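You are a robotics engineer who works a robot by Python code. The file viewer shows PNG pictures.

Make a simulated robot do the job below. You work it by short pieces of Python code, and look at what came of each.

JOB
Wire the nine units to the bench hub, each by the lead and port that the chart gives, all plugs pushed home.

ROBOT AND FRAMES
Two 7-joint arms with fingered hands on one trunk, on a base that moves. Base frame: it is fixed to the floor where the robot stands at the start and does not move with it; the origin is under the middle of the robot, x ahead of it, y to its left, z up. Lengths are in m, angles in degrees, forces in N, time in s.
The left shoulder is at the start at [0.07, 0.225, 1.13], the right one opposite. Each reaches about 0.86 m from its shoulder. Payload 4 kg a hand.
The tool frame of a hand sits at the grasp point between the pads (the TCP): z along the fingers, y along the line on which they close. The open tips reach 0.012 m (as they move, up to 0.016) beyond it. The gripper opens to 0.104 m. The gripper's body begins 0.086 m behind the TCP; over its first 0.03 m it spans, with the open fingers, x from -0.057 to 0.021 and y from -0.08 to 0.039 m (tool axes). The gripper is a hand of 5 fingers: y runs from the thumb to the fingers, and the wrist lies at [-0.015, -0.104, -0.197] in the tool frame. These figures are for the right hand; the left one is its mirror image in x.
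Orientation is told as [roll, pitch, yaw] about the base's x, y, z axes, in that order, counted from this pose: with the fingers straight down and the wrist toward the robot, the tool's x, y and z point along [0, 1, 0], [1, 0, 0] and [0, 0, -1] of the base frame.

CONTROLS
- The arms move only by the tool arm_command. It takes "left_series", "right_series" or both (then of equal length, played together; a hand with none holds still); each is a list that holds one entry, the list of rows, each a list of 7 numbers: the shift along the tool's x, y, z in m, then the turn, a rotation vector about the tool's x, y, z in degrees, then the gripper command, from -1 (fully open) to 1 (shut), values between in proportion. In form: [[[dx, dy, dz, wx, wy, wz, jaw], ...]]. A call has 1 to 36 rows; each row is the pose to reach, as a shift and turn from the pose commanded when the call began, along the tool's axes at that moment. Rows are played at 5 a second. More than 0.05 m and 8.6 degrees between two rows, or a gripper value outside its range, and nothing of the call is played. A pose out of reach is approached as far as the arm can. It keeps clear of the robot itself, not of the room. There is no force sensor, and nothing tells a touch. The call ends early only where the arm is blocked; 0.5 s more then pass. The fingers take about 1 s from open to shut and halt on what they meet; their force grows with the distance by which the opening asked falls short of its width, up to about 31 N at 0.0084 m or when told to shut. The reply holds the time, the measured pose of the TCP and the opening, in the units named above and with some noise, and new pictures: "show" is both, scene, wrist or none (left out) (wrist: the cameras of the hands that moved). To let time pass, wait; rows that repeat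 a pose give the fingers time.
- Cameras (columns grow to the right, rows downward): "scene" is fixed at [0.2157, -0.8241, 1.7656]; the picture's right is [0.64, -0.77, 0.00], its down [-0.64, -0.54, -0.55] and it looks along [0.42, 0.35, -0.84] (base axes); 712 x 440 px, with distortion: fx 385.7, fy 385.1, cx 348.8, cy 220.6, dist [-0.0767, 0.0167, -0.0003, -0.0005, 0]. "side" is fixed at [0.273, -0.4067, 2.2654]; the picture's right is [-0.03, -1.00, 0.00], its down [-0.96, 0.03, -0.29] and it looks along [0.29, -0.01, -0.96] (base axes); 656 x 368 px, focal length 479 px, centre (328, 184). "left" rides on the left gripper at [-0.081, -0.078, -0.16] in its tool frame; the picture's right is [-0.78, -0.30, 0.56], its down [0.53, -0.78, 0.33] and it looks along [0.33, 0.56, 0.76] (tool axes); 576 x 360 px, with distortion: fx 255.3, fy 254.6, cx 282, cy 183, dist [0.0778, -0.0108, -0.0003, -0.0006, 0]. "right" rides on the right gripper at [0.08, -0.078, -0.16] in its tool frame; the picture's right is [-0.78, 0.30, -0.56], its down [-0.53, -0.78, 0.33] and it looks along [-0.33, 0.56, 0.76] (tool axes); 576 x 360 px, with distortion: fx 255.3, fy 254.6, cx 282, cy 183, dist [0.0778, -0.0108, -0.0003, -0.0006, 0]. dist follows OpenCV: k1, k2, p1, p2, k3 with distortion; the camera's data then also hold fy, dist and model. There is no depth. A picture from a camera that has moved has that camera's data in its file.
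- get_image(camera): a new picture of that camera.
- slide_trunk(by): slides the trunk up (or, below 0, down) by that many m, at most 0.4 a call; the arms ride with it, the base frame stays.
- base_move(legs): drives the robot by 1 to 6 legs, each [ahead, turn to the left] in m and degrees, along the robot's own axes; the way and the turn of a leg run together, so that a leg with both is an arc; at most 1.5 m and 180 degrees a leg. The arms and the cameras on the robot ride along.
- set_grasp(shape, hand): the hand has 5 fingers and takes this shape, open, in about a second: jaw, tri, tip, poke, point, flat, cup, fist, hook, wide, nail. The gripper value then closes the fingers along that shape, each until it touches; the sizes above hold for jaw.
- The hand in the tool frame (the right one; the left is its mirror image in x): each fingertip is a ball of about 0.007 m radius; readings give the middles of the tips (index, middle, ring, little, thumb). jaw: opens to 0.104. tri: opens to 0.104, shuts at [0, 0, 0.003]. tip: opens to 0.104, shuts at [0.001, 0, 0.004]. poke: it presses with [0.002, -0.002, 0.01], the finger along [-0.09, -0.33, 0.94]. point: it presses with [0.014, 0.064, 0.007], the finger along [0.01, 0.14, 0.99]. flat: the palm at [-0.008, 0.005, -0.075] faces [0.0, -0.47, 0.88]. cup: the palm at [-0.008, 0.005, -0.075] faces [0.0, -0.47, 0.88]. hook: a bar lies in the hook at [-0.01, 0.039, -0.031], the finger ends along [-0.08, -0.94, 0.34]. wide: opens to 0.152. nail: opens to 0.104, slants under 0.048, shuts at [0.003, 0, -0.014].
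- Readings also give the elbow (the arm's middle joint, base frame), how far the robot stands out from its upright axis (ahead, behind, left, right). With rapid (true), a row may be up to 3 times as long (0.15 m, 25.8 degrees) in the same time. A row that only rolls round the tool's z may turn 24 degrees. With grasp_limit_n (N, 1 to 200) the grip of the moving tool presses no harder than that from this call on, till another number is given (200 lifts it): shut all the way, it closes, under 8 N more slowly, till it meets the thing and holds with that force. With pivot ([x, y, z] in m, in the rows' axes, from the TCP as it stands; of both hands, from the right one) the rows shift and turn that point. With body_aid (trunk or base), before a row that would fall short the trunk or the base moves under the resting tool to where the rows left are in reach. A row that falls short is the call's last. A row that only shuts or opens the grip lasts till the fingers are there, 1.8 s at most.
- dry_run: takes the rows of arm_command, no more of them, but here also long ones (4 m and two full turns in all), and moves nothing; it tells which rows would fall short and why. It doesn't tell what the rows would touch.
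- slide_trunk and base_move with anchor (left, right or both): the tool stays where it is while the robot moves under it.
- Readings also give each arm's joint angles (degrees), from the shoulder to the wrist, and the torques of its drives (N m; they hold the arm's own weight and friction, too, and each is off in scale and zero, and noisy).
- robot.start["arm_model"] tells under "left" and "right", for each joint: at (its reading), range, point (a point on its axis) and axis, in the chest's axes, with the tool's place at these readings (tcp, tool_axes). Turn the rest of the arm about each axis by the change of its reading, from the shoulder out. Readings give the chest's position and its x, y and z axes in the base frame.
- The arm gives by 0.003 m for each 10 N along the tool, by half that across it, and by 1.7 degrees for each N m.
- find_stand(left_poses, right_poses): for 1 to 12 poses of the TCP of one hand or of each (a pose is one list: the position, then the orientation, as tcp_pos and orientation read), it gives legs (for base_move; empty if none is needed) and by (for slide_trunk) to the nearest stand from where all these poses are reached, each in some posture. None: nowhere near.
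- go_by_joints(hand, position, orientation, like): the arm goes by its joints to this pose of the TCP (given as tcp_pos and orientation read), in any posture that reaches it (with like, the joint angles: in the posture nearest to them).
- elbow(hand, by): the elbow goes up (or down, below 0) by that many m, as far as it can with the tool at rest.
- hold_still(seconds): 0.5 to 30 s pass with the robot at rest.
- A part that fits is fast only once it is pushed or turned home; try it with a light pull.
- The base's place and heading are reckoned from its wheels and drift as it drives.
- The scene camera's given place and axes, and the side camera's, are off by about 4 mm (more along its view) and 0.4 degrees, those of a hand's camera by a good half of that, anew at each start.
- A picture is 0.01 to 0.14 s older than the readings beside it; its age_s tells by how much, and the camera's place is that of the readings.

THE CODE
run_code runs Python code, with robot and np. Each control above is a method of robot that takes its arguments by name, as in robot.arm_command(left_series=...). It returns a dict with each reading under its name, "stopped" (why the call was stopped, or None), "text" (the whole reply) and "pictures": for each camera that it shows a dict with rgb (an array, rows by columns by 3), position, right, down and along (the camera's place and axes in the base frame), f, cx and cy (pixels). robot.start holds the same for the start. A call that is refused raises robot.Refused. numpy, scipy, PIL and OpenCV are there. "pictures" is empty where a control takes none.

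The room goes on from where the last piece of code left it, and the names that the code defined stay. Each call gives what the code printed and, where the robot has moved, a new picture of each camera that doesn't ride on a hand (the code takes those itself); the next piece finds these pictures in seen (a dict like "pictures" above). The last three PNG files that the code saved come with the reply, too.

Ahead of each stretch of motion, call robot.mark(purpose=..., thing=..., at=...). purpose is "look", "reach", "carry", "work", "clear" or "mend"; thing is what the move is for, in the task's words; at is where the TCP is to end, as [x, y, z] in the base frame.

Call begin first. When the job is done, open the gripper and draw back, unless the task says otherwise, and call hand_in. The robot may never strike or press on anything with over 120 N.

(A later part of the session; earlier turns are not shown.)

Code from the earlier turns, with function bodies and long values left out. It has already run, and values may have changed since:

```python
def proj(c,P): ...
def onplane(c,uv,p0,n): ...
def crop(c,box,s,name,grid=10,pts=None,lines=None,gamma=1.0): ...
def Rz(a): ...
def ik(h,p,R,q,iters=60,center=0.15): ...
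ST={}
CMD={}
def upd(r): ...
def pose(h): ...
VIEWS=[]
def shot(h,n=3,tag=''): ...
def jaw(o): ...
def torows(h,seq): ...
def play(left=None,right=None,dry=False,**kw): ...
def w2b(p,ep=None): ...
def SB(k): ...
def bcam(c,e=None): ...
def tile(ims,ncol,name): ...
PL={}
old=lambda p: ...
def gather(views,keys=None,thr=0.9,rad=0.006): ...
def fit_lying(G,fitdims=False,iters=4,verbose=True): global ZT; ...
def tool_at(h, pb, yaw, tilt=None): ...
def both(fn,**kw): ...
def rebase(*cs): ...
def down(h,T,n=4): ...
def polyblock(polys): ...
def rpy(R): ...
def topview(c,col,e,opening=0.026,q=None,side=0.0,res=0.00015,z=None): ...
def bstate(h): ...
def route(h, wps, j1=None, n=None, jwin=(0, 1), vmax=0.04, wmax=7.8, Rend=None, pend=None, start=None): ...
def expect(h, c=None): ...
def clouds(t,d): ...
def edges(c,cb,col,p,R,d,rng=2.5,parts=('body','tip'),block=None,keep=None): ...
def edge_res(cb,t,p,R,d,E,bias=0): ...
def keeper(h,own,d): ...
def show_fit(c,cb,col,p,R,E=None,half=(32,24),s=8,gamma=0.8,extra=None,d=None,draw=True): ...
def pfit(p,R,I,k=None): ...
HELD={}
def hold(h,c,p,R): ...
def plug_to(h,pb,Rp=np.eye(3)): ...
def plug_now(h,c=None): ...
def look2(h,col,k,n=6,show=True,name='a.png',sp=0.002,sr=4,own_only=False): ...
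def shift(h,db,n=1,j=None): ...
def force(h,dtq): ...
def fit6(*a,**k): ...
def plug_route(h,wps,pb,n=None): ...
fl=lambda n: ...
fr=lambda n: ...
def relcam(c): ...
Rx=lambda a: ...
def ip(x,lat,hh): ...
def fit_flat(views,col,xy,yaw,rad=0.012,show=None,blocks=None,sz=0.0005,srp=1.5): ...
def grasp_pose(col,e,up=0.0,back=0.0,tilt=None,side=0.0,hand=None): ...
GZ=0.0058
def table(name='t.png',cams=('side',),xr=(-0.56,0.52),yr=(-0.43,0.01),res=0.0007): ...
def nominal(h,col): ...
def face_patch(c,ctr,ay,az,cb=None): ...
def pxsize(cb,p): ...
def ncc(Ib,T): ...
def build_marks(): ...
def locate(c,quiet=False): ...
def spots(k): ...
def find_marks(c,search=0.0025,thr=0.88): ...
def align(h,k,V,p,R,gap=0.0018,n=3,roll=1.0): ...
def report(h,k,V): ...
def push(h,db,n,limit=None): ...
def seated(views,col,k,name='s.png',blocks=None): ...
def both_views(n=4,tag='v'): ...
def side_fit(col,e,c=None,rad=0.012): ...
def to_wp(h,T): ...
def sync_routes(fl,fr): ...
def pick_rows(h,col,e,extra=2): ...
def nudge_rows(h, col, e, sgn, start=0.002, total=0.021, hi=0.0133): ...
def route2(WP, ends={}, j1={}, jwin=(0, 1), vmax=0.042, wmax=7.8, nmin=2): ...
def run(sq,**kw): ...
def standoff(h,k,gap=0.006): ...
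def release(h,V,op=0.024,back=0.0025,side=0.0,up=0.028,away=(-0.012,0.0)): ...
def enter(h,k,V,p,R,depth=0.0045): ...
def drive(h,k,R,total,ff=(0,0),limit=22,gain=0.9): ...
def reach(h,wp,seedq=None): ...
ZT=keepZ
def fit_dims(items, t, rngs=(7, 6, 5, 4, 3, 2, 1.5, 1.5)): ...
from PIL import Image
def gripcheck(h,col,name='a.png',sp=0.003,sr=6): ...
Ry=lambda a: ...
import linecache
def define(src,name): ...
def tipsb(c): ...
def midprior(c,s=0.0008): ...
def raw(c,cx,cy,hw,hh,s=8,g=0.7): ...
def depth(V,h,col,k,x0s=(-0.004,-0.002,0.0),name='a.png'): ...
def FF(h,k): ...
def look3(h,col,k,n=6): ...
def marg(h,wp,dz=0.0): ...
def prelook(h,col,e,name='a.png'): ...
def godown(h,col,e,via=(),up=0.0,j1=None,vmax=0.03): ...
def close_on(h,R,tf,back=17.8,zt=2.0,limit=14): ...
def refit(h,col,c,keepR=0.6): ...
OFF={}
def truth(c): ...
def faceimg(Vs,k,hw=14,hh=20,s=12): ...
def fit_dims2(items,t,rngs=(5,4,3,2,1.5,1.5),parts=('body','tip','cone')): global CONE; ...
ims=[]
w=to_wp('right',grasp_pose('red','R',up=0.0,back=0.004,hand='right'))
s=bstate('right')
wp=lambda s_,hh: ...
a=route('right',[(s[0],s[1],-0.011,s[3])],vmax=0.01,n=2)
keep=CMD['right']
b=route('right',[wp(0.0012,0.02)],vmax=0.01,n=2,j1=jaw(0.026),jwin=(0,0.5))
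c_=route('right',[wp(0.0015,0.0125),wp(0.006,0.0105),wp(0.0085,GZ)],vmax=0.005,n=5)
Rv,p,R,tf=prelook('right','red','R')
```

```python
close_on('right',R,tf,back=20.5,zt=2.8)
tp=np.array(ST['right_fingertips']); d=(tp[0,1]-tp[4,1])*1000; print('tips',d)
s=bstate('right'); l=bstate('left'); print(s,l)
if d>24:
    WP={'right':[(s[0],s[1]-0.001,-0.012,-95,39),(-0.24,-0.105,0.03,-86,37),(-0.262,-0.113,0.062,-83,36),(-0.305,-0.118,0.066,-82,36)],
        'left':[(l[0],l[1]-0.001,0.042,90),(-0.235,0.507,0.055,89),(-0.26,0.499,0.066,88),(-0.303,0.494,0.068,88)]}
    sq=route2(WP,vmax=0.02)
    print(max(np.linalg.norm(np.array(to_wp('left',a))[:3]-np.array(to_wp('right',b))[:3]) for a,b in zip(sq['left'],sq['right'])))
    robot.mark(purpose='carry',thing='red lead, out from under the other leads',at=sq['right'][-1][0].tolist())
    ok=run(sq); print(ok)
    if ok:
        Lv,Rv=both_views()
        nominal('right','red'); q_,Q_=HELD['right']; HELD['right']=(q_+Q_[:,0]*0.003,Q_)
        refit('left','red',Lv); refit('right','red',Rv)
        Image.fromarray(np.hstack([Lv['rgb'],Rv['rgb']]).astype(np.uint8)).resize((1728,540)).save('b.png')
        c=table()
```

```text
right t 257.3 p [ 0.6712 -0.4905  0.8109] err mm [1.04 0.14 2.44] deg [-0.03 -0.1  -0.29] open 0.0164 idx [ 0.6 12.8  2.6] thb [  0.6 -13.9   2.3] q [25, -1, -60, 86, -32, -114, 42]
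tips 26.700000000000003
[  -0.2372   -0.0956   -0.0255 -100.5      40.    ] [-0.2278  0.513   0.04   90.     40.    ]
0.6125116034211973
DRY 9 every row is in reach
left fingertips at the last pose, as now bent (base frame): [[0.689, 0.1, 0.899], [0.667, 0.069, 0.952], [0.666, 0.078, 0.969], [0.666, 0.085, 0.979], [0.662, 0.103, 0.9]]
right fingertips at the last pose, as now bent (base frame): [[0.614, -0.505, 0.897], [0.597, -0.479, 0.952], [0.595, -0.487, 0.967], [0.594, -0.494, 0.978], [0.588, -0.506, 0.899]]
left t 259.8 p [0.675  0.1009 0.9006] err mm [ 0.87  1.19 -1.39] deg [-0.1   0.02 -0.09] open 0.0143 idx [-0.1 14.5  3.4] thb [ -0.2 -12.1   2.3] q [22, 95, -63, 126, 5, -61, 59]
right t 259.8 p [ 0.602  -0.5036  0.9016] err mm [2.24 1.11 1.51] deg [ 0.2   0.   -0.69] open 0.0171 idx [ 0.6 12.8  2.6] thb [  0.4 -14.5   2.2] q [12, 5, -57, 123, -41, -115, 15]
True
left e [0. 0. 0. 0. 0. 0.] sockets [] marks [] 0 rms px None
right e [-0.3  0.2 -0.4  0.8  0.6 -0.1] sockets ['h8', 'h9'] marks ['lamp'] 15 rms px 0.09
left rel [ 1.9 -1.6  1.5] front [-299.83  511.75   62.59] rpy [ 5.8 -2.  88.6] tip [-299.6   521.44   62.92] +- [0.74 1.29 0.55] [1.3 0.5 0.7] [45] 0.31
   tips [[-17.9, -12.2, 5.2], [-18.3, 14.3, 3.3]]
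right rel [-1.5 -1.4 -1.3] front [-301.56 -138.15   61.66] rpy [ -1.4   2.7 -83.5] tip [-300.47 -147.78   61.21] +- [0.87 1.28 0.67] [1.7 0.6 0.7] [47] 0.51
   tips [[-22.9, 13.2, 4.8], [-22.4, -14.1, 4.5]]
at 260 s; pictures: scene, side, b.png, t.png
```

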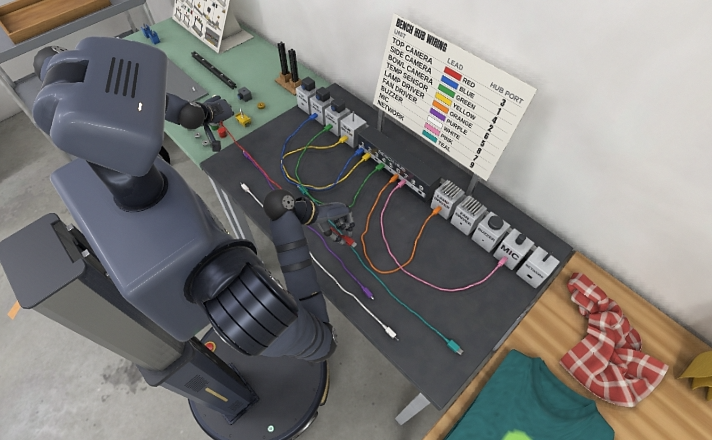

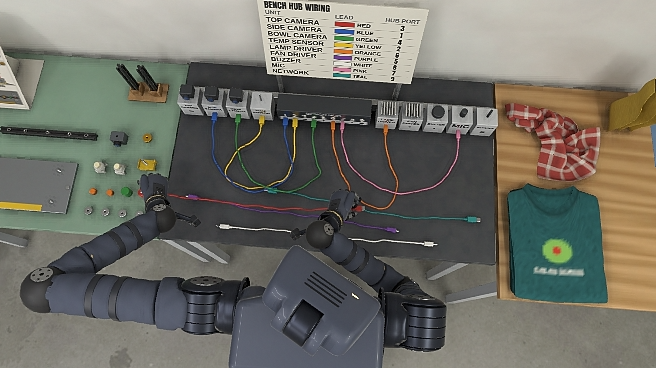

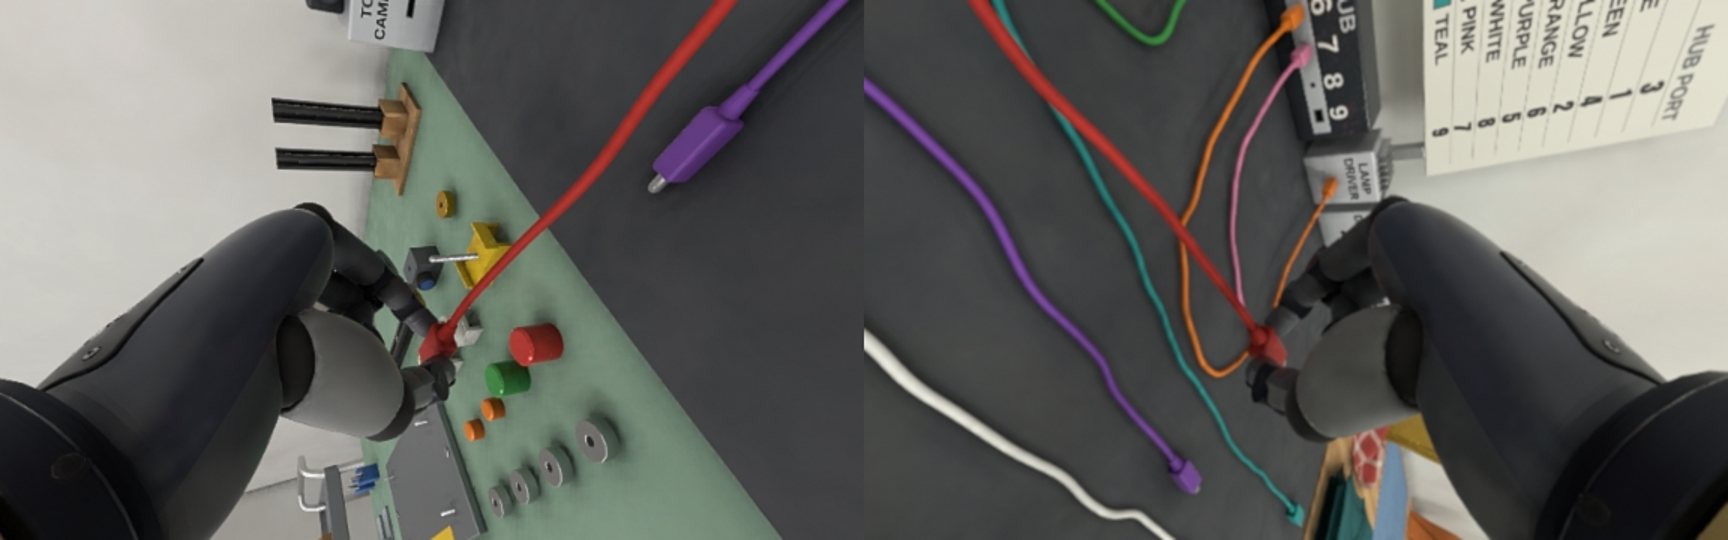

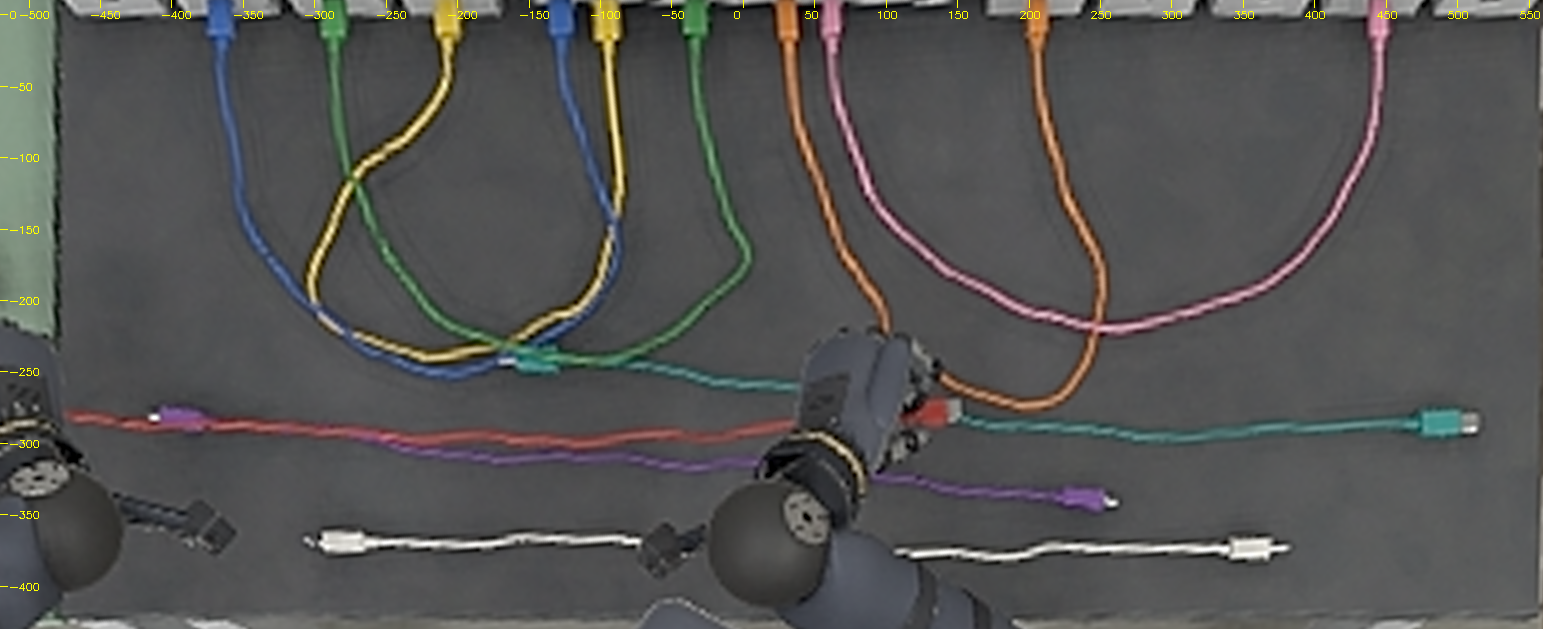

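```python
cb=bcam(Lv); sd_=shot('side',8); VIEWS.pop(); sc_=shot('scene',8); VIEWS.pop()
tile([crop(Lv,(260,120,350,210),6,None,gamma=0.8),crop(sd_,(120,145,170,195),10,None,gamma=0.8),crop(sc_,(220,95,270,145),10,None,gamma=0.8)],3,'a.png')
def ray(cb,uv):
    a=onplane(cb,np.array([uv],float),np.array([0,0,-0.03]),np.array([0,0,1.]))[0]; d=a-cb['position']; return cb['position'],d/np.linalg.norm(d)
for z in(-0.03,-0.05):
    b=onplane(cb,np.array([[318.5,171.]]),np.array([0,0,z+0.005]),np.array([0,0,1.]))[0]; o,d=ray(cb,(287,172)); t=np.dot((b-o)[:2],d[:2])/np.dot(d[:2],d[:2]); print(b,o+t*d,proj(bcam(sd_),[b,o+t*d]),proj(bcam(sc_),[b,o+t*d]))
T=standoff('left','top'); print(w2b(T[0]+T[1]@OFF['left'][0]),w2b(T[0]+T[1]@np.array([0.015,-0.104,-0.197])))
```

```text
Traceback (most recent call last):
  File "code3", line 27, in onplane
    v=ray(c,uv); t=((np.array(p0)-c['position'])@n)/(v@n); return c['position']+v*t[:,None]
  File "code174", line 4, in ray
    a=onplane(cb,np.array([uv],float),np.array([0,0,-0.03]),np.array([0,0,1.]))[0]; d=a-cb['position']; return cb['position'],d/np.linalg.norm(d)
      ~~~~~~~^^^^^^^^^^^^^^^^^^^^^^^^^^^^^^^^^^^^^^^^^^^^^^^^^^^^^^^^^^^^^^^^^^
  File "code3", line 27, in onplane
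    v=ray(c,uv); t=((np.array(p0)-c['position'])@n)/(v@n); return c['position']+v*t[:,None]
  File "code174", line 4, in ray
    a=onplane(cb,np.array([uv],float),np.array([0,0,-0.03]),np.array([0,0,1.]))[0]; d=a-cb['position']; return cb['position'],d/np.linalg.norm(d)
                 ~~~~~~~~^^^^^^^^^^^^
ValueError: setting an array element with a sequence. The requested array would exceed the maximum number of dimension of 64.
at 260 s; pictures: a.png
```

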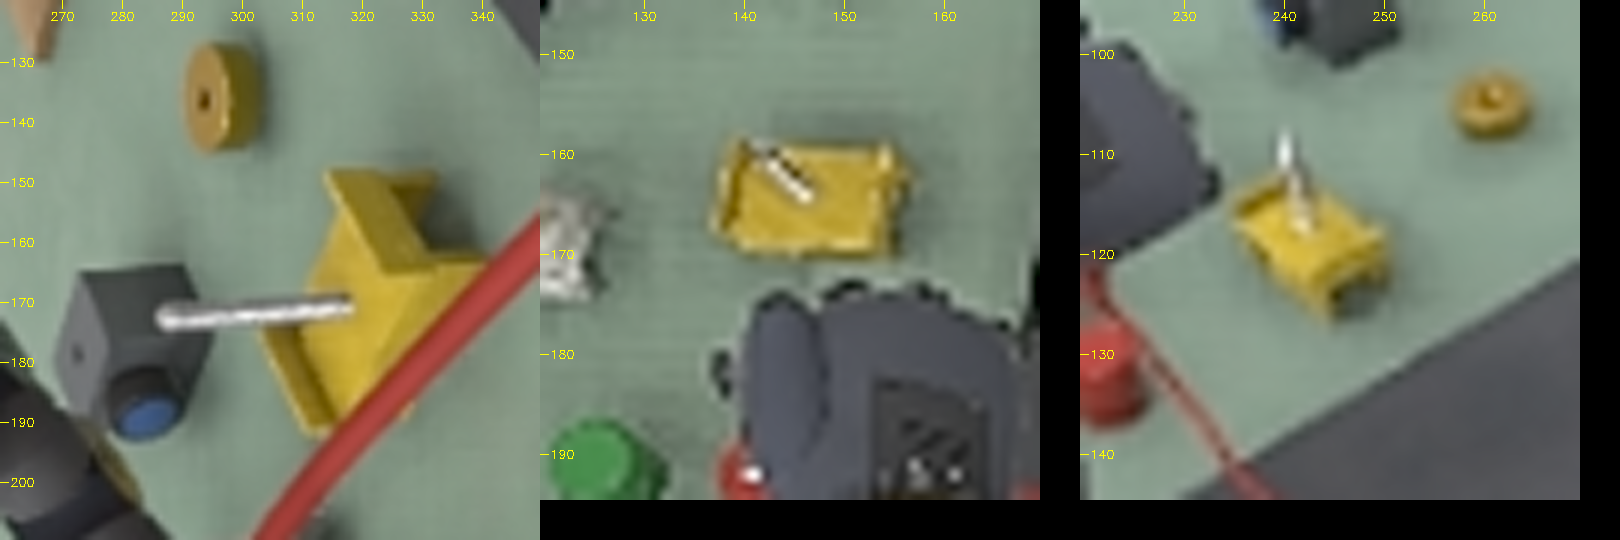

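```python
import re
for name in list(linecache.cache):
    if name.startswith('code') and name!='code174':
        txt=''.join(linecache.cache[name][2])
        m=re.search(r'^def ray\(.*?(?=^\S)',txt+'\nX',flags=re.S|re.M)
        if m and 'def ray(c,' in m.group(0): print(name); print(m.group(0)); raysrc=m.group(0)
define(raysrc,'ray_restored')
def tri(cs,uvs):
    A=np.zeros((3,3)); b=np.zeros(3)
    for c,uv in zip(cs,uvs):
        d=ray(c,np.array([uv],float))[0]; d=d/np.linalg.norm(d); M=np.eye(3)-np.outer(d,d); A+=M; b+=M@c['position']
    return np.linalg.solve(A,b)
cs=[bcam(Lv),bcam(sd_),bcam(sc_)]
print('top',tri(cs,[(286.5,172.5),(141,159),(240,108.5)]),'base',tri(cs,[(318.5,171),(146.5,164.3),(242.3,117.7)]))
T=standoff('left','top'); print('camera',w2b(T[0]+T[1]@OFF['left'][0]),'wrist',w2b(T[0]+T[1]@np.array([0.015,-0.104,-0.197])))
```

```text
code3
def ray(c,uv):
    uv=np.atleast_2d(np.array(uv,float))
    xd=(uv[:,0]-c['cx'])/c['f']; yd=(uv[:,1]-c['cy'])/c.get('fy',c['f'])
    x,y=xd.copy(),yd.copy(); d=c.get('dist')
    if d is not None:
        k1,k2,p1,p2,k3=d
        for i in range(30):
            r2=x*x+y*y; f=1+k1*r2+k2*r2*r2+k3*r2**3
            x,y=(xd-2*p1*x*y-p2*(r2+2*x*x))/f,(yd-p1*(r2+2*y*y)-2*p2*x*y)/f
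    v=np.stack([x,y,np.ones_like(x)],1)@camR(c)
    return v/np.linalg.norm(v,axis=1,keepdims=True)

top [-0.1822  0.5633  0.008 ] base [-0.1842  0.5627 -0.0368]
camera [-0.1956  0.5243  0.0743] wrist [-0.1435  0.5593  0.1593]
at 260 s; pictures: none, as the robot has not moved
```

```python
PL['purple','L'],ia=fit_flat([Lv],'purple',[-0.2836,0.406],85,rad=0.005)
WP={'left':[(-0.25,0.528,0.12,76),(-0.155,0.52,0.165,42),(-0.095,0.447,0.075,3)],
    'right':[(-0.248,-0.045,0.12,-64,38),(-0.155,0.12,0.165,-36),(-0.095,0.205,0.082,-3),(-0.052,0.215,0.028,0)]}
sq=route2(WP,ends={'left':standoff('left','top')},vmax=0.035)
print(max(np.linalg.norm(np.array(to_wp('left',a))[:3]-np.array(to_wp('right',b))[:3]) for a,b in zip(sq['left'],sq['right'])))
robot.mark(purpose='carry',thing='red lead to the TOP CAMERA',at=sq['left'][-1][0].tolist())
ok=run(sq); print(ok)
if ok:
    THING='red lead into the TOP CAMERA'
    V,p,R,I=look2('left','red','top',sp=0.003,sr=6); report('left','top',V); print(np.round((tipsb(V[0])-p)@R*1000,1).tolist())
    Image.fromarray(np.hstack([V[0]['rgb'],V[1]['rgb']]).astype(np.uint8)).resize((1728,540)).save('b.png')
```

```text
purple 0.94 front [-283.42  403.99  -27.27] rpy [-1.6  2.2 84. ] tip [-282.5   412.73  -27.61] +- [0.29 0.19 0.44] [0.8 0.9 0.5] [249] 0.5
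0.6113679576759344
DRY 23 left hand would fall short: row 23 (row 23: the arm is stretched; short by 0.004 m and 0.0 degrees; the last pose is in reach with the trunk moved by -0.05 m; with body_aid the robot looks for a place from which the rows are in reach)
left fingertips at the last pose, as now bent (base frame): [[0.933, -0.002, 0.837], [0.903, 0.025, 0.889], [0.913, 0.027, 0.905], [0.919, 0.028, 0.916], [0.935, 0.025, 0.835]]
right fingertips at the last pose, as now bent (base frame): [[0.894, -0.194, 0.86], [0.859, -0.204, 0.913], [0.868, -0.208, 0.93], [0.873, -0.209, 0.941], [0.891, -0.22, 0.861]]
False
at 260 s; pictures: scene, side
```

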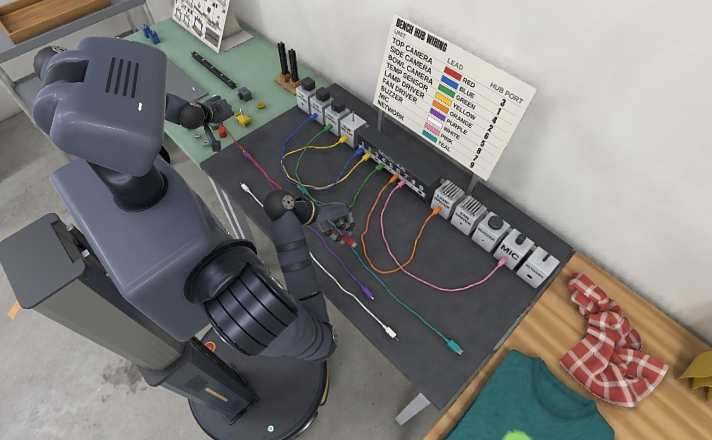

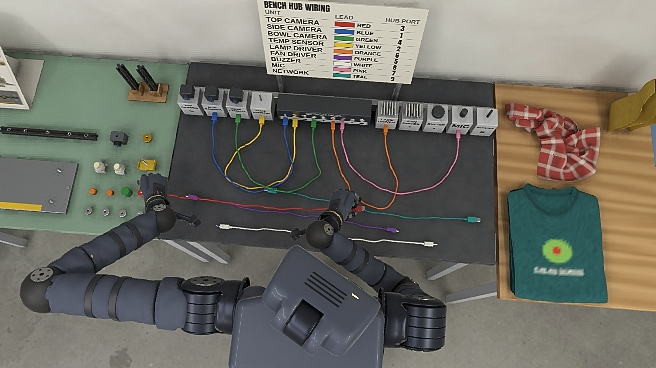

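```python
def margT(h,T,dz=0.0):
    Cx=np.array(ST['chest axes']); c=np.array(ST['chest position'])+[0,0,dz]; best=(-99,None)
    for q0 in ([47,10,-70,85,-5,-100,44],[44,44,-47,62,106,-53,-118],[60,50,-80,90,20,-70,30]):
        r=ik(h,Cx@(T[0]-c),Cx@T[1],q0,50); m=r[2] if r[1]<0.001 else -r[1]*1000
        if m>best[0]: best=(m,np.round(r[0]))
    return best
Tend=plug_to('left',SB('top')+[0.011,0,0])
print([margT('left',Tend,dz) for dz in(-0.04,-0.05,-0.06)])
T=standoff('left','top',0.009); DZ=0.045
WP={'left':[(-0.25,0.528,0.12,76),(-0.155,0.52,0.165,42),(-0.095,0.447,0.10,3)],
    'right':[(-0.248,-0.045,0.12,-64,38),(-0.155,0.12,0.165,-36),(-0.095,0.205,0.11,-3),(-0.052,0.215,0.028+DZ,0)]}
sq=route2(WP,ends={'left':(T[0]+[0,0,DZ],T[1])},vmax=0.035)
d=play(**sq,dry=True)
```

```text
[(np.float64(-13.853260253275398), array([  68.,   34., -103.,    2.,   -8.,   79.,   27.])), (np.float64(-6.064286366415546), array([  71.,   41., -101.,   14.,  -11.,   73.,   29.])), (np.float64(-2.837736227195049), array([  71.,   37., -101.,    7.,  -11.,   77.,   29.]))]
DRY 22 every row is in reach
left fingertips at the last pose, as now bent (base frame): [[0.929, -0.002, 0.882], [0.9, 0.025, 0.934], [0.91, 0.027, 0.95], [0.916, 0.029, 0.961], [0.932, 0.025, 0.88]]
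right fingertips at the last pose, as now bent (base frame): [[0.894, -0.194, 0.905], [0.859, -0.205, 0.958], [0.868, -0.208, 0.975], [0.874, -0.209, 0.986], [0.891, -0.22, 0.906]]
at 260 s; pictures: scene, side
```

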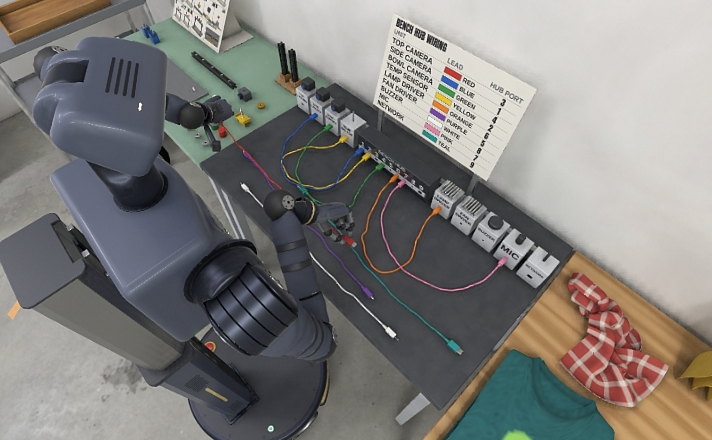

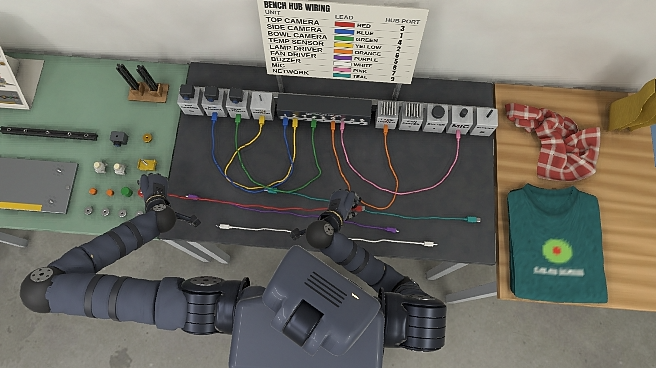

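```python
def margT(h,T,dz=0.0):
    Cx=np.array(ST['chest axes']); c=np.array(ST['chest position'])+[0,0,dz]; out=[]
    for q0 in ([44,44,-47,62,106,-53,-118],[50,45,-55,40,120,-65,-135],[65,45,-95,35,-15,60,30]):
        r=ik(h,Cx@(T[0]-c),Cx@T[1],q0,300); out.append((round(r[1]*1000,1),np.round(r[0]).astype(int).tolist()))
    return out
for dz in(0,-0.04,-0.08,-0.12,-0.16): print(dz,margT('left',Tend,dz))
print('standoff',margT('left',standoff('left','top'),0))
r=robot.dry_run(left_series=[torows('left',[(T[0]+[0,0,0.05],T[1],1.0),(Tend[0],Tend[1],1.0)])]); print(r['text'])
for dz in(0.06,0.08,0.10,0.12):
    r=robot.dry_run(left_series=[torows('left',[(T[0]+[0,0,0.05+dz],T[1],1.0),(Tend[0]+[0,0,dz],Tend[1],1.0)])]); print(dz,r['text'][:150])
```

```text
0 [(np.float64(23.6), [64, 33, -10, 2, 82, -78, -155]), (np.float64(22.1), [62, 33, -13, 4, 86, -78, -154]), (np.float64(21.9), [64, 34, -60, 2, -48, 77, 25])]
-0.04 [(np.float64(19.9), [69, 34, -11, 2, 81, -80, -153]), (np.float64(19.9), [69, 34, -12, 2, 81, -80, -153]), (np.float64(17.6), [68, 34, -53, 2, -57, 80, 28])]
-0.08 [(np.float64(0.0), [65, 36, -13, 14, 84, -83, -143]), (np.float64(0.0), [65, 36, -13, 14, 84, -83, -143]), (np.float64(0.0), [69, 41, -66, 14, -47, 77, 35])]
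-0.12 [(np.float64(0.0), [61, 40, -19, 27, 90, -84, -133]), (np.float64(0.0), [61, 40, -19, 27, 90, -84, -133]), (np.float64(0.0), [71, 47, -68, 27, -47, 74, 43])]
-0.16 [(np.float64(0.0), [63, 43, -23, 33, 94, -85, -127]), (np.float64(0.0), [63, 43, -23, 33, 94, -85, -127]), (np.float64(0.0), [74, 51, -69, 33, -47, 74, 48])]
standoff [(np.float64(2.3), [59, 35, -4, 7, 79, -79, -153]), (np.float64(2.3), [59, 35, -4, 7, 79, -79, -153]), (np.float64(2.3), [61, 37, -63, 7, -44, 76, 26])]
left hand would fall short: row 2 (row 2: the arm is stretched; short by 0.034 m and 0.0 degrees; the last pose is in reach with the trunk moved by -0.1 m; with body_aid the robot looks for a place from which the rows are in reach)
left fingertips at the last pose, as now bent (base frame): [[0.959, -0.005, 0.837], [0.93, 0.021, 0.889], [0.939, 0.024, 0.905], [0.946, 0.025, 0.916], [0.961, 0.022, 0.835]]
0.06 left hand would fall short: row 2 (row 2: the arm is stretched; short by 0.005 m and 0.0 degrees; the last pose is in reach with the trunk moved by -0
0.08 every row is in reach
left fingertips at the last pose, as now bent (base frame): [[0.959, -0.005, 0.917], [0.93, 0.021, 0.969], [0.939, 0.024, 0.985]
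0.1 every row is in reach
left fingertips at the last pose, as now bent (base frame): [[0.959, -0.005, 0.937], [0.93, 0.021, 0.989], [0.939, 0.024, 1.005]
0.12 every row is in reach
left fingertips at the last pose, as now bent (base frame): [[0.959, -0.005, 0.957], [0.93, 0.021, 1.009], [0.939, 0.024, 1.025]
at 260 s; pictures: scene, side
```

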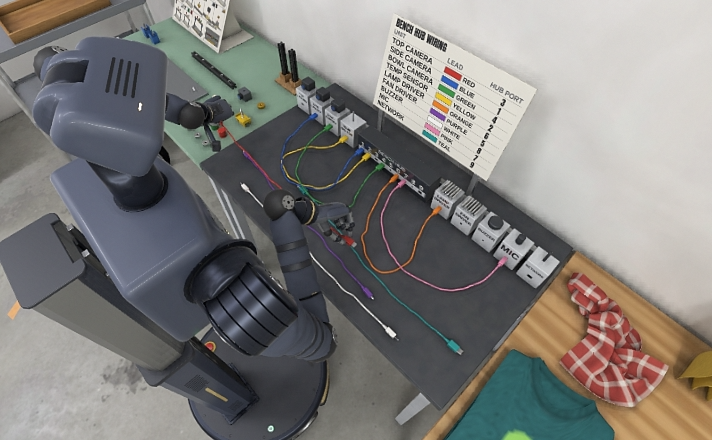

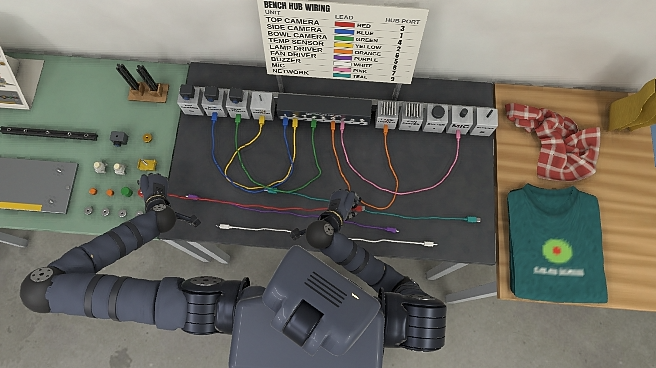

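```python
def trunk(by):
    z0=ST['chest position'][2]; r=upd(robot.slide_trunk(by=by)); dz=ST['chest position'][2]-z0; print('trunk',r['stopped'],round(dz,4))
    for h in('left','right'): CMD[h][0]=CMD[h][0]+[0,0,by]; print(h,np.round((pose(h)[0]-CMD[h][0])*1000,1))
T=standoff('left','top',0.010); DZ=0.11
WP={'left':[(-0.25,0.528,0.125,76),(-0.16,0.52,0.175,42),(-0.085,0.447,0.14,3)],
    'right':[(-0.248,-0.045,0.125,-64,38),(-0.16,0.12,0.175,-36),(-0.09,0.205,0.15,-3),(-0.054,0.215,0.028+DZ,0)]}
sq=route2(WP,ends={'left':(T[0]+[0,0,DZ],T[1])},vmax=0.035)
robot.mark(purpose='carry',thing='red lead to the TOP CAMERA',at=T[0].tolist())
ok=run(sq); print(ok)
if ok:
    trunk(-DZ)
    THING='red lead into the TOP CAMERA'
    V,p,R,I=look2('left','red','top',sp=0.003,sr=6); report('left','top',V); print(np.round((tipsb(V[0])-p)@R*1000,1).tolist())
    Image.fromarray(np.hstack([V[0]['rgb'],V[1]['rgb']]).astype(np.uint8)).resize((1728,540)).save('b.png')
```

```text
DRY 21 every row is in reach
left fingertips at the last pose, as now bent (base frame): [[0.928, -0.002, 0.947], [0.899, 0.025, 0.999], [0.909, 0.027, 1.015], [0.915, 0.029, 1.026], [0.931, 0.025, 0.945]]
right fingertips at the last pose, as now bent (base frame): [[0.892, -0.194, 0.97], [0.858, -0.204, 1.023], [0.866, -0.208, 1.04], [0.872, -0.209, 1.051], [0.889, -0.22, 0.971]]
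left t 265.0 p [0.9286 0.0143 0.9491] err mm [0.05 0.18 1.33] deg [ 0.08  0.03 -0.36] open 0.0141 idx [ 0.6 14.1  3.5] thb [ -0.2 -12.1   2.3] q [55, 52, -40, 43, 115, -74, -129]
right t 265.0 p [ 0.8896 -0.2068  0.9737] err mm [ 3.32 -2.57  1.71] deg [ 0.11  0.09 -0.49] open 0.0136 idx [ 0.4 12.6  4.2] thb [  1.4 -13.5   2.6] q [77, -12, -88, 54, 54, -37, -25]
True
trunk None -0.1096
left [-0.5 -0.5  0.7]
right [ 2.9 -1.3  1.1]
left e [-0.5 -0.6  1.2 -1.  -0.4 -0.1] sockets [] marks ['bowl', 'temp'] 18 rms px 0.11
right e [ 0.8  0.5 -0.4 -0.1  0.  -1.1] sockets [] marks ['bowl', 'side', 'temp'] 13 rms px 0.07
front [-19.05  -0.32   0.81] rpy [-2.9 -2.5  0. ] tip [-9.36 -0.32  1.24] +- [0.24 0.35 0.29] [1.6 0.4 0.6] [51, 36] 0.56
   by hand pose [-19.29  -0.58   0.85] commanded [-19.7   0.    0. ]
[[-17.3, -12.3, 5.7], [-18.4, 13.9, 4.9]]
at 267 s; pictures: scene, side, a.png, b.png
```

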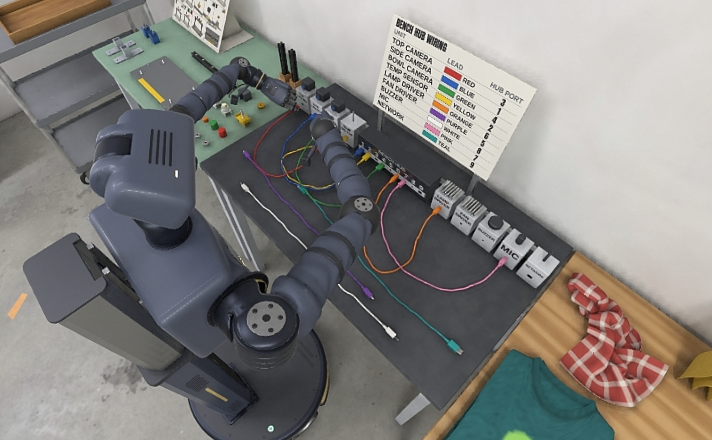

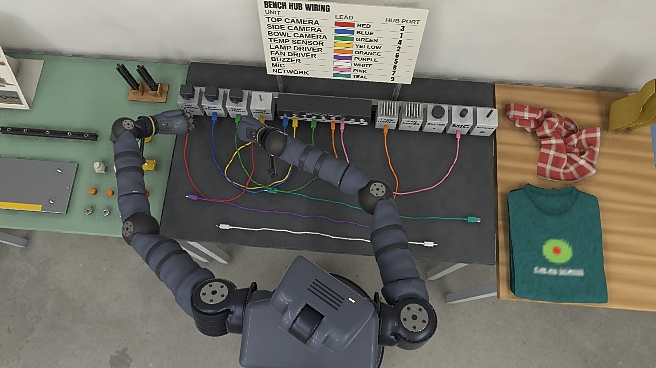

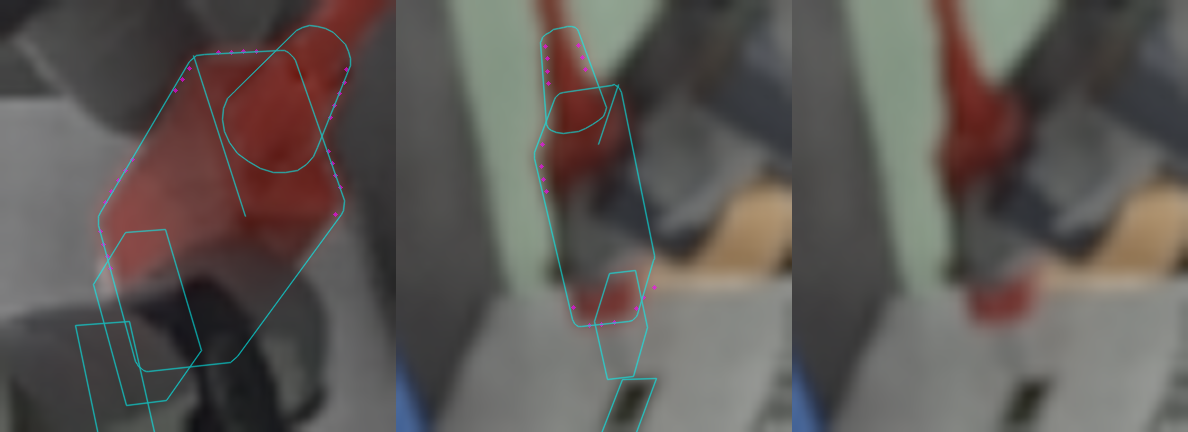

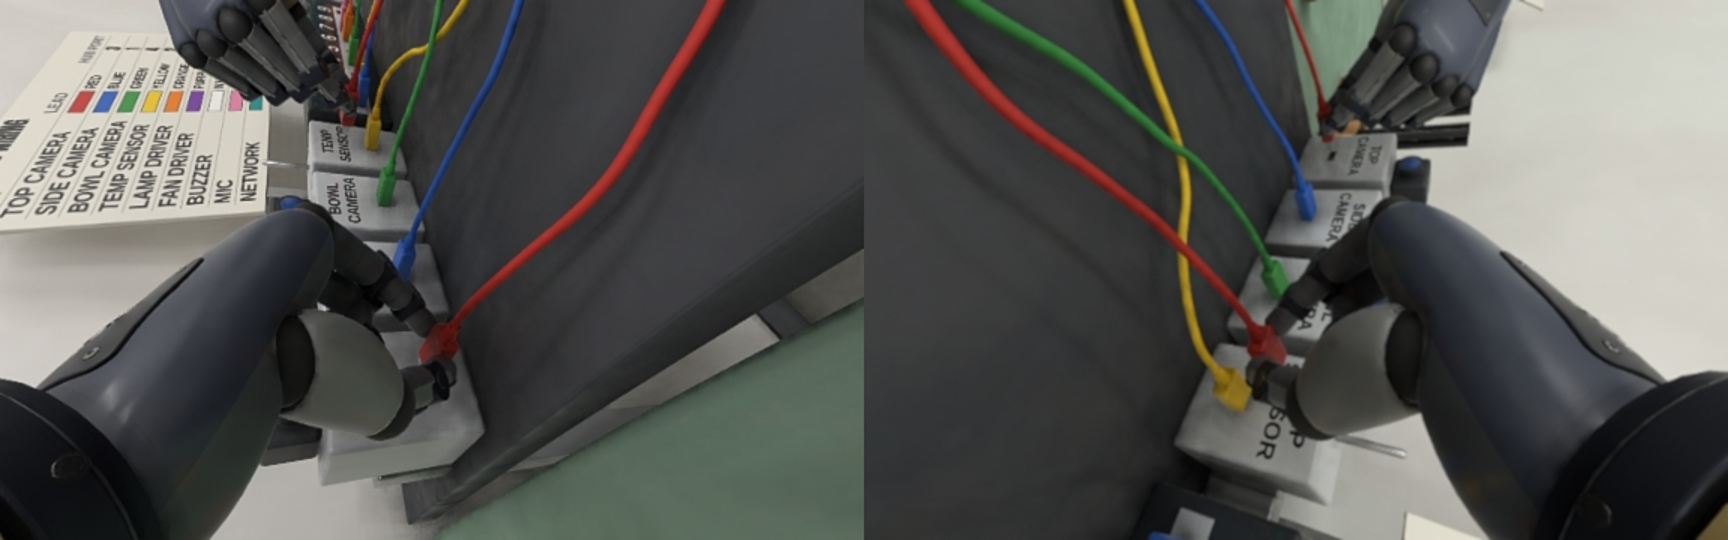

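```python
align('left','top',V,p,Rz(0)@Ry(-1.8)@Rx(-2.4),gap=0.0022)
V,p,R,I=look2('left','red','top',sp=0.002,sr=4); report('left','top',V)
```

```text
left t 267.8 p [0.9359 0.0135 0.8377] err mm [-0.32  0.81 -0.84] deg [-0.36  0.01 -0.16] open 0.0141 idx [ 0.6 14.1  3.5] thb [ -0.2 -12.1   2.3] q [59, 50, -43, 40, 113, -75, -128]
left e [ 0.5  0.1  0.7 -0.4 -0.1  0.6] sockets [] marks ['bowl'] 5 rms px 0.06
right e [-0.2  1.6  0.3  1.4 -0.3 -0.2] sockets [] marks ['bowl', 'side', 'temp'] 13 rms px 0.05
front [-11.22   0.32  -0.3 ] rpy [-0.6 -0.8 -0.3] tip [-1.52  0.28 -0.17] +- [0.27 0.36 0.29] [1.4 0.4 0.6] [50, 35] 0.48
   by hand pose [-10.64  -0.06  -0.59] commanded [-11.9   0.    0. ]
at 268 s; pictures: scene, side, a.png
```

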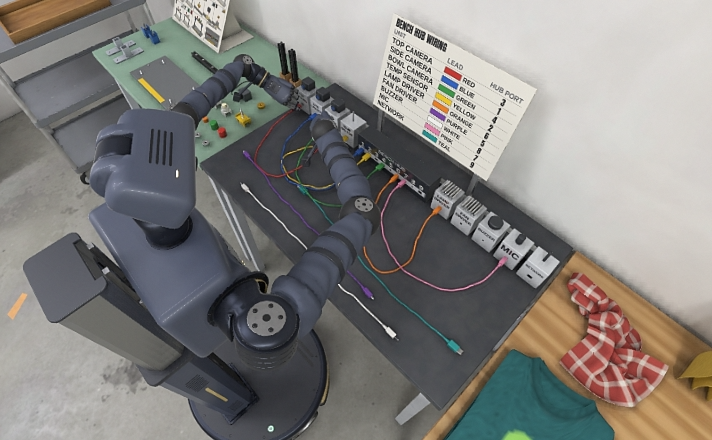

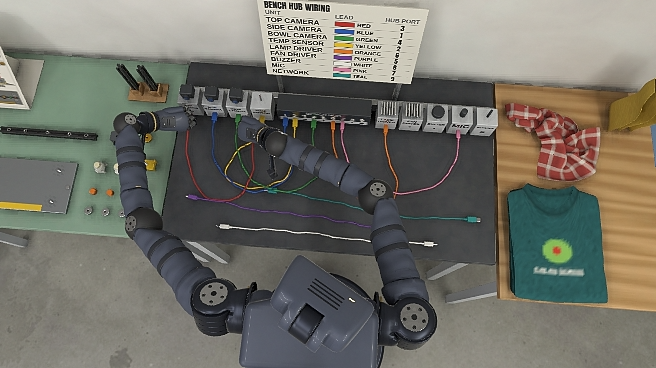

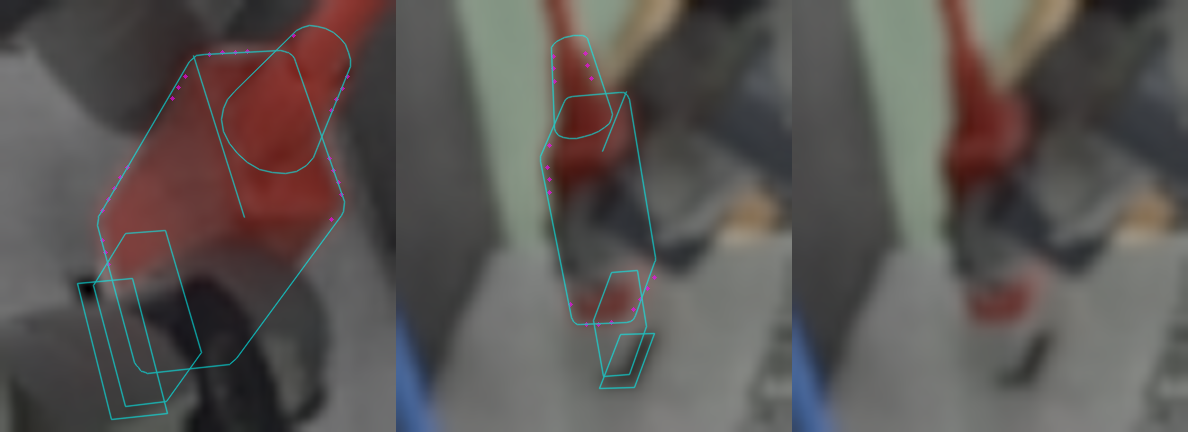

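```python
enter('left','top',V,p,R)
V,p,R,I=look2('left','red','top',sp=0.003,sr=5); report('left','top',V)
```

```text
left t 269.0 p [0.9404 0.0116 0.8388] err mm [-3.02 -0.02  0.72] deg [-0.06  0.05  0.08] open 0.0142 idx [-1.5 13.9  3.8] thb [ -0.2 -11.1   2.4] q [60, 49, -44, 38, 113, -76, -129]
tilt [-0.0002, 0.0004, 1.0]
left e [ 0.   0.2 -0.1 -1.1 -0.1  0.3] sockets [] marks ['bowl', 'temp'] 18 rms px 0.09
right e [-0.2  1.5  0.3  1.5 -0.5 -0.3] sockets [] marks ['bowl', 'side', 'temp'] 13 rms px 0.06
front [-7.73 -0.49  0.23] rpy [-0.9  0.5 -1.4] tip [ 1.96 -0.72  0.14] +- [0.28 0.41 0.3 ] [1.4 0.5 0.6] [49, 34] 0.45
   by hand pose [-7.41  0.22  0.82] commanded [-5.2   0.04 -0.13]
at 269 s; pictures: scene, side, a.png
```

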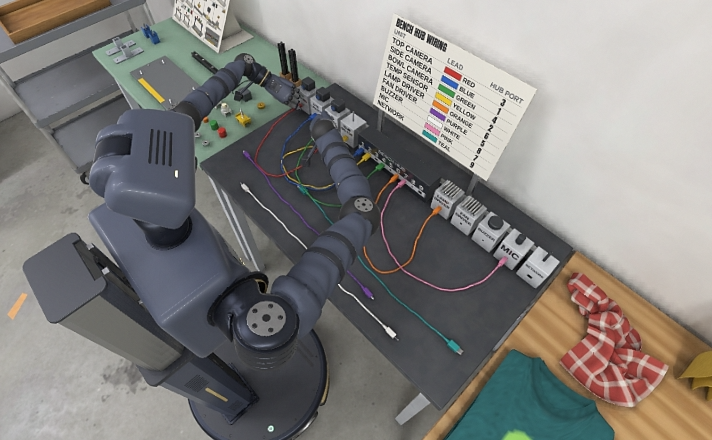

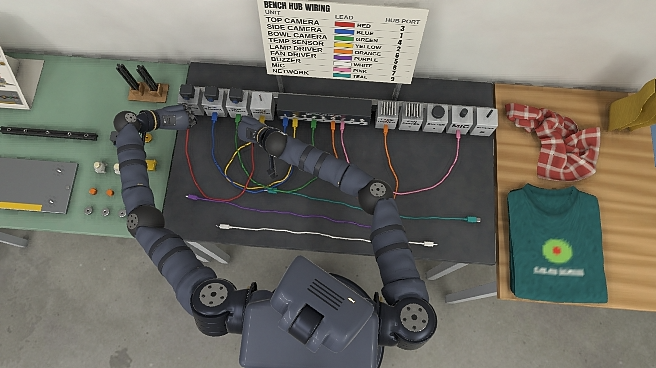

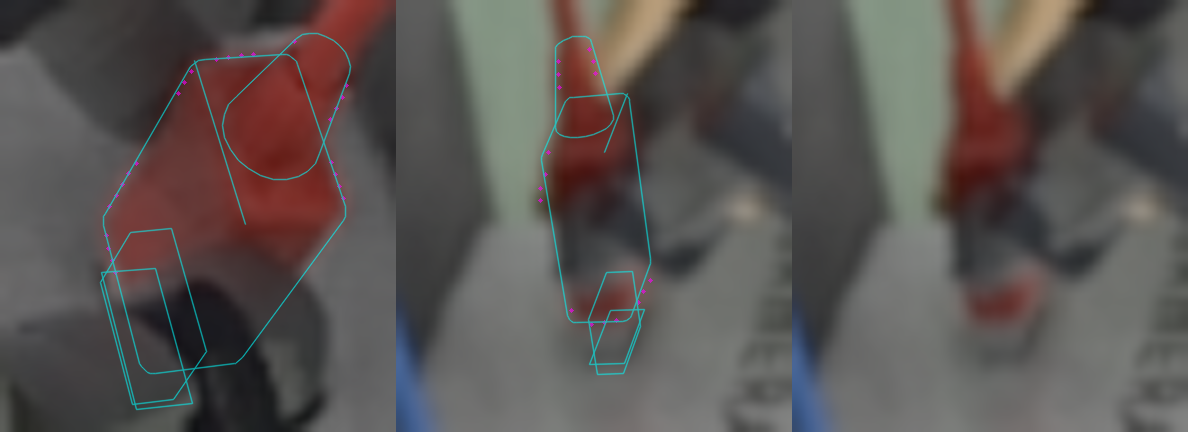

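```python
drive('left','top',Rz(-1)@Ry(0.5),0.0165,(-0.0018,-0.0007))
V,p,R,I=look3('left','red','top')
```

```text
left t 270.5 p [0.9512 0.0119 0.8399] err mm [-8.34  4.46  2.74] deg [ 0.07  0.24 -0.04] open 0.0143 idx [-1.7 13.6  3.9] thb [-3.3 -9.8  2.2] q [64, 45, -44, 29, 111, -78, -132]
tilt [-0.003, 0.0004, 1.0]
left e [ 0.5  0.   0.6  0.1 -0.4  0.1] sockets [] marks ['bowl', 'side'] 14 rms px 0.13
right e [ 1.   0.2 -0.1 -0.3 -0.1 -0.5] sockets [] marks ['bowl', 'side', 'temp'] 11 rms px 0.07
front [-1.16  0.34  0.36] rpy [0.1 1.1 1.4] tip [8.53 0.57 0.18] +- [0.38 0.5  0.37] [1.3 0.5 0.7] [50, 19] 0.47
front [-1.15  0.33  0.34] rpy [-0.   1.1  1.3] tip [8.55 0.55 0.15] +- [0.38 0.5  0.37] [1.3 0.5 0.7] [49, 19] 0.45
front [-1.13  0.31  0.33] rpy [-0.1  1.1  1.3] tip [8.57 0.54 0.14] +- [0.38 0.5  0.37] [1.3 0.5 0.7] [49, 19] 0.45
tips in plug frame [[-15.3, -11.3, 4.4], [-16.7, 12.1, 3.3]]
   by hand pose [2.32 0.79 1.34] commanded [11.3  -2.2  -1.05]
at 271 s; pictures: scene, side, a.png
```

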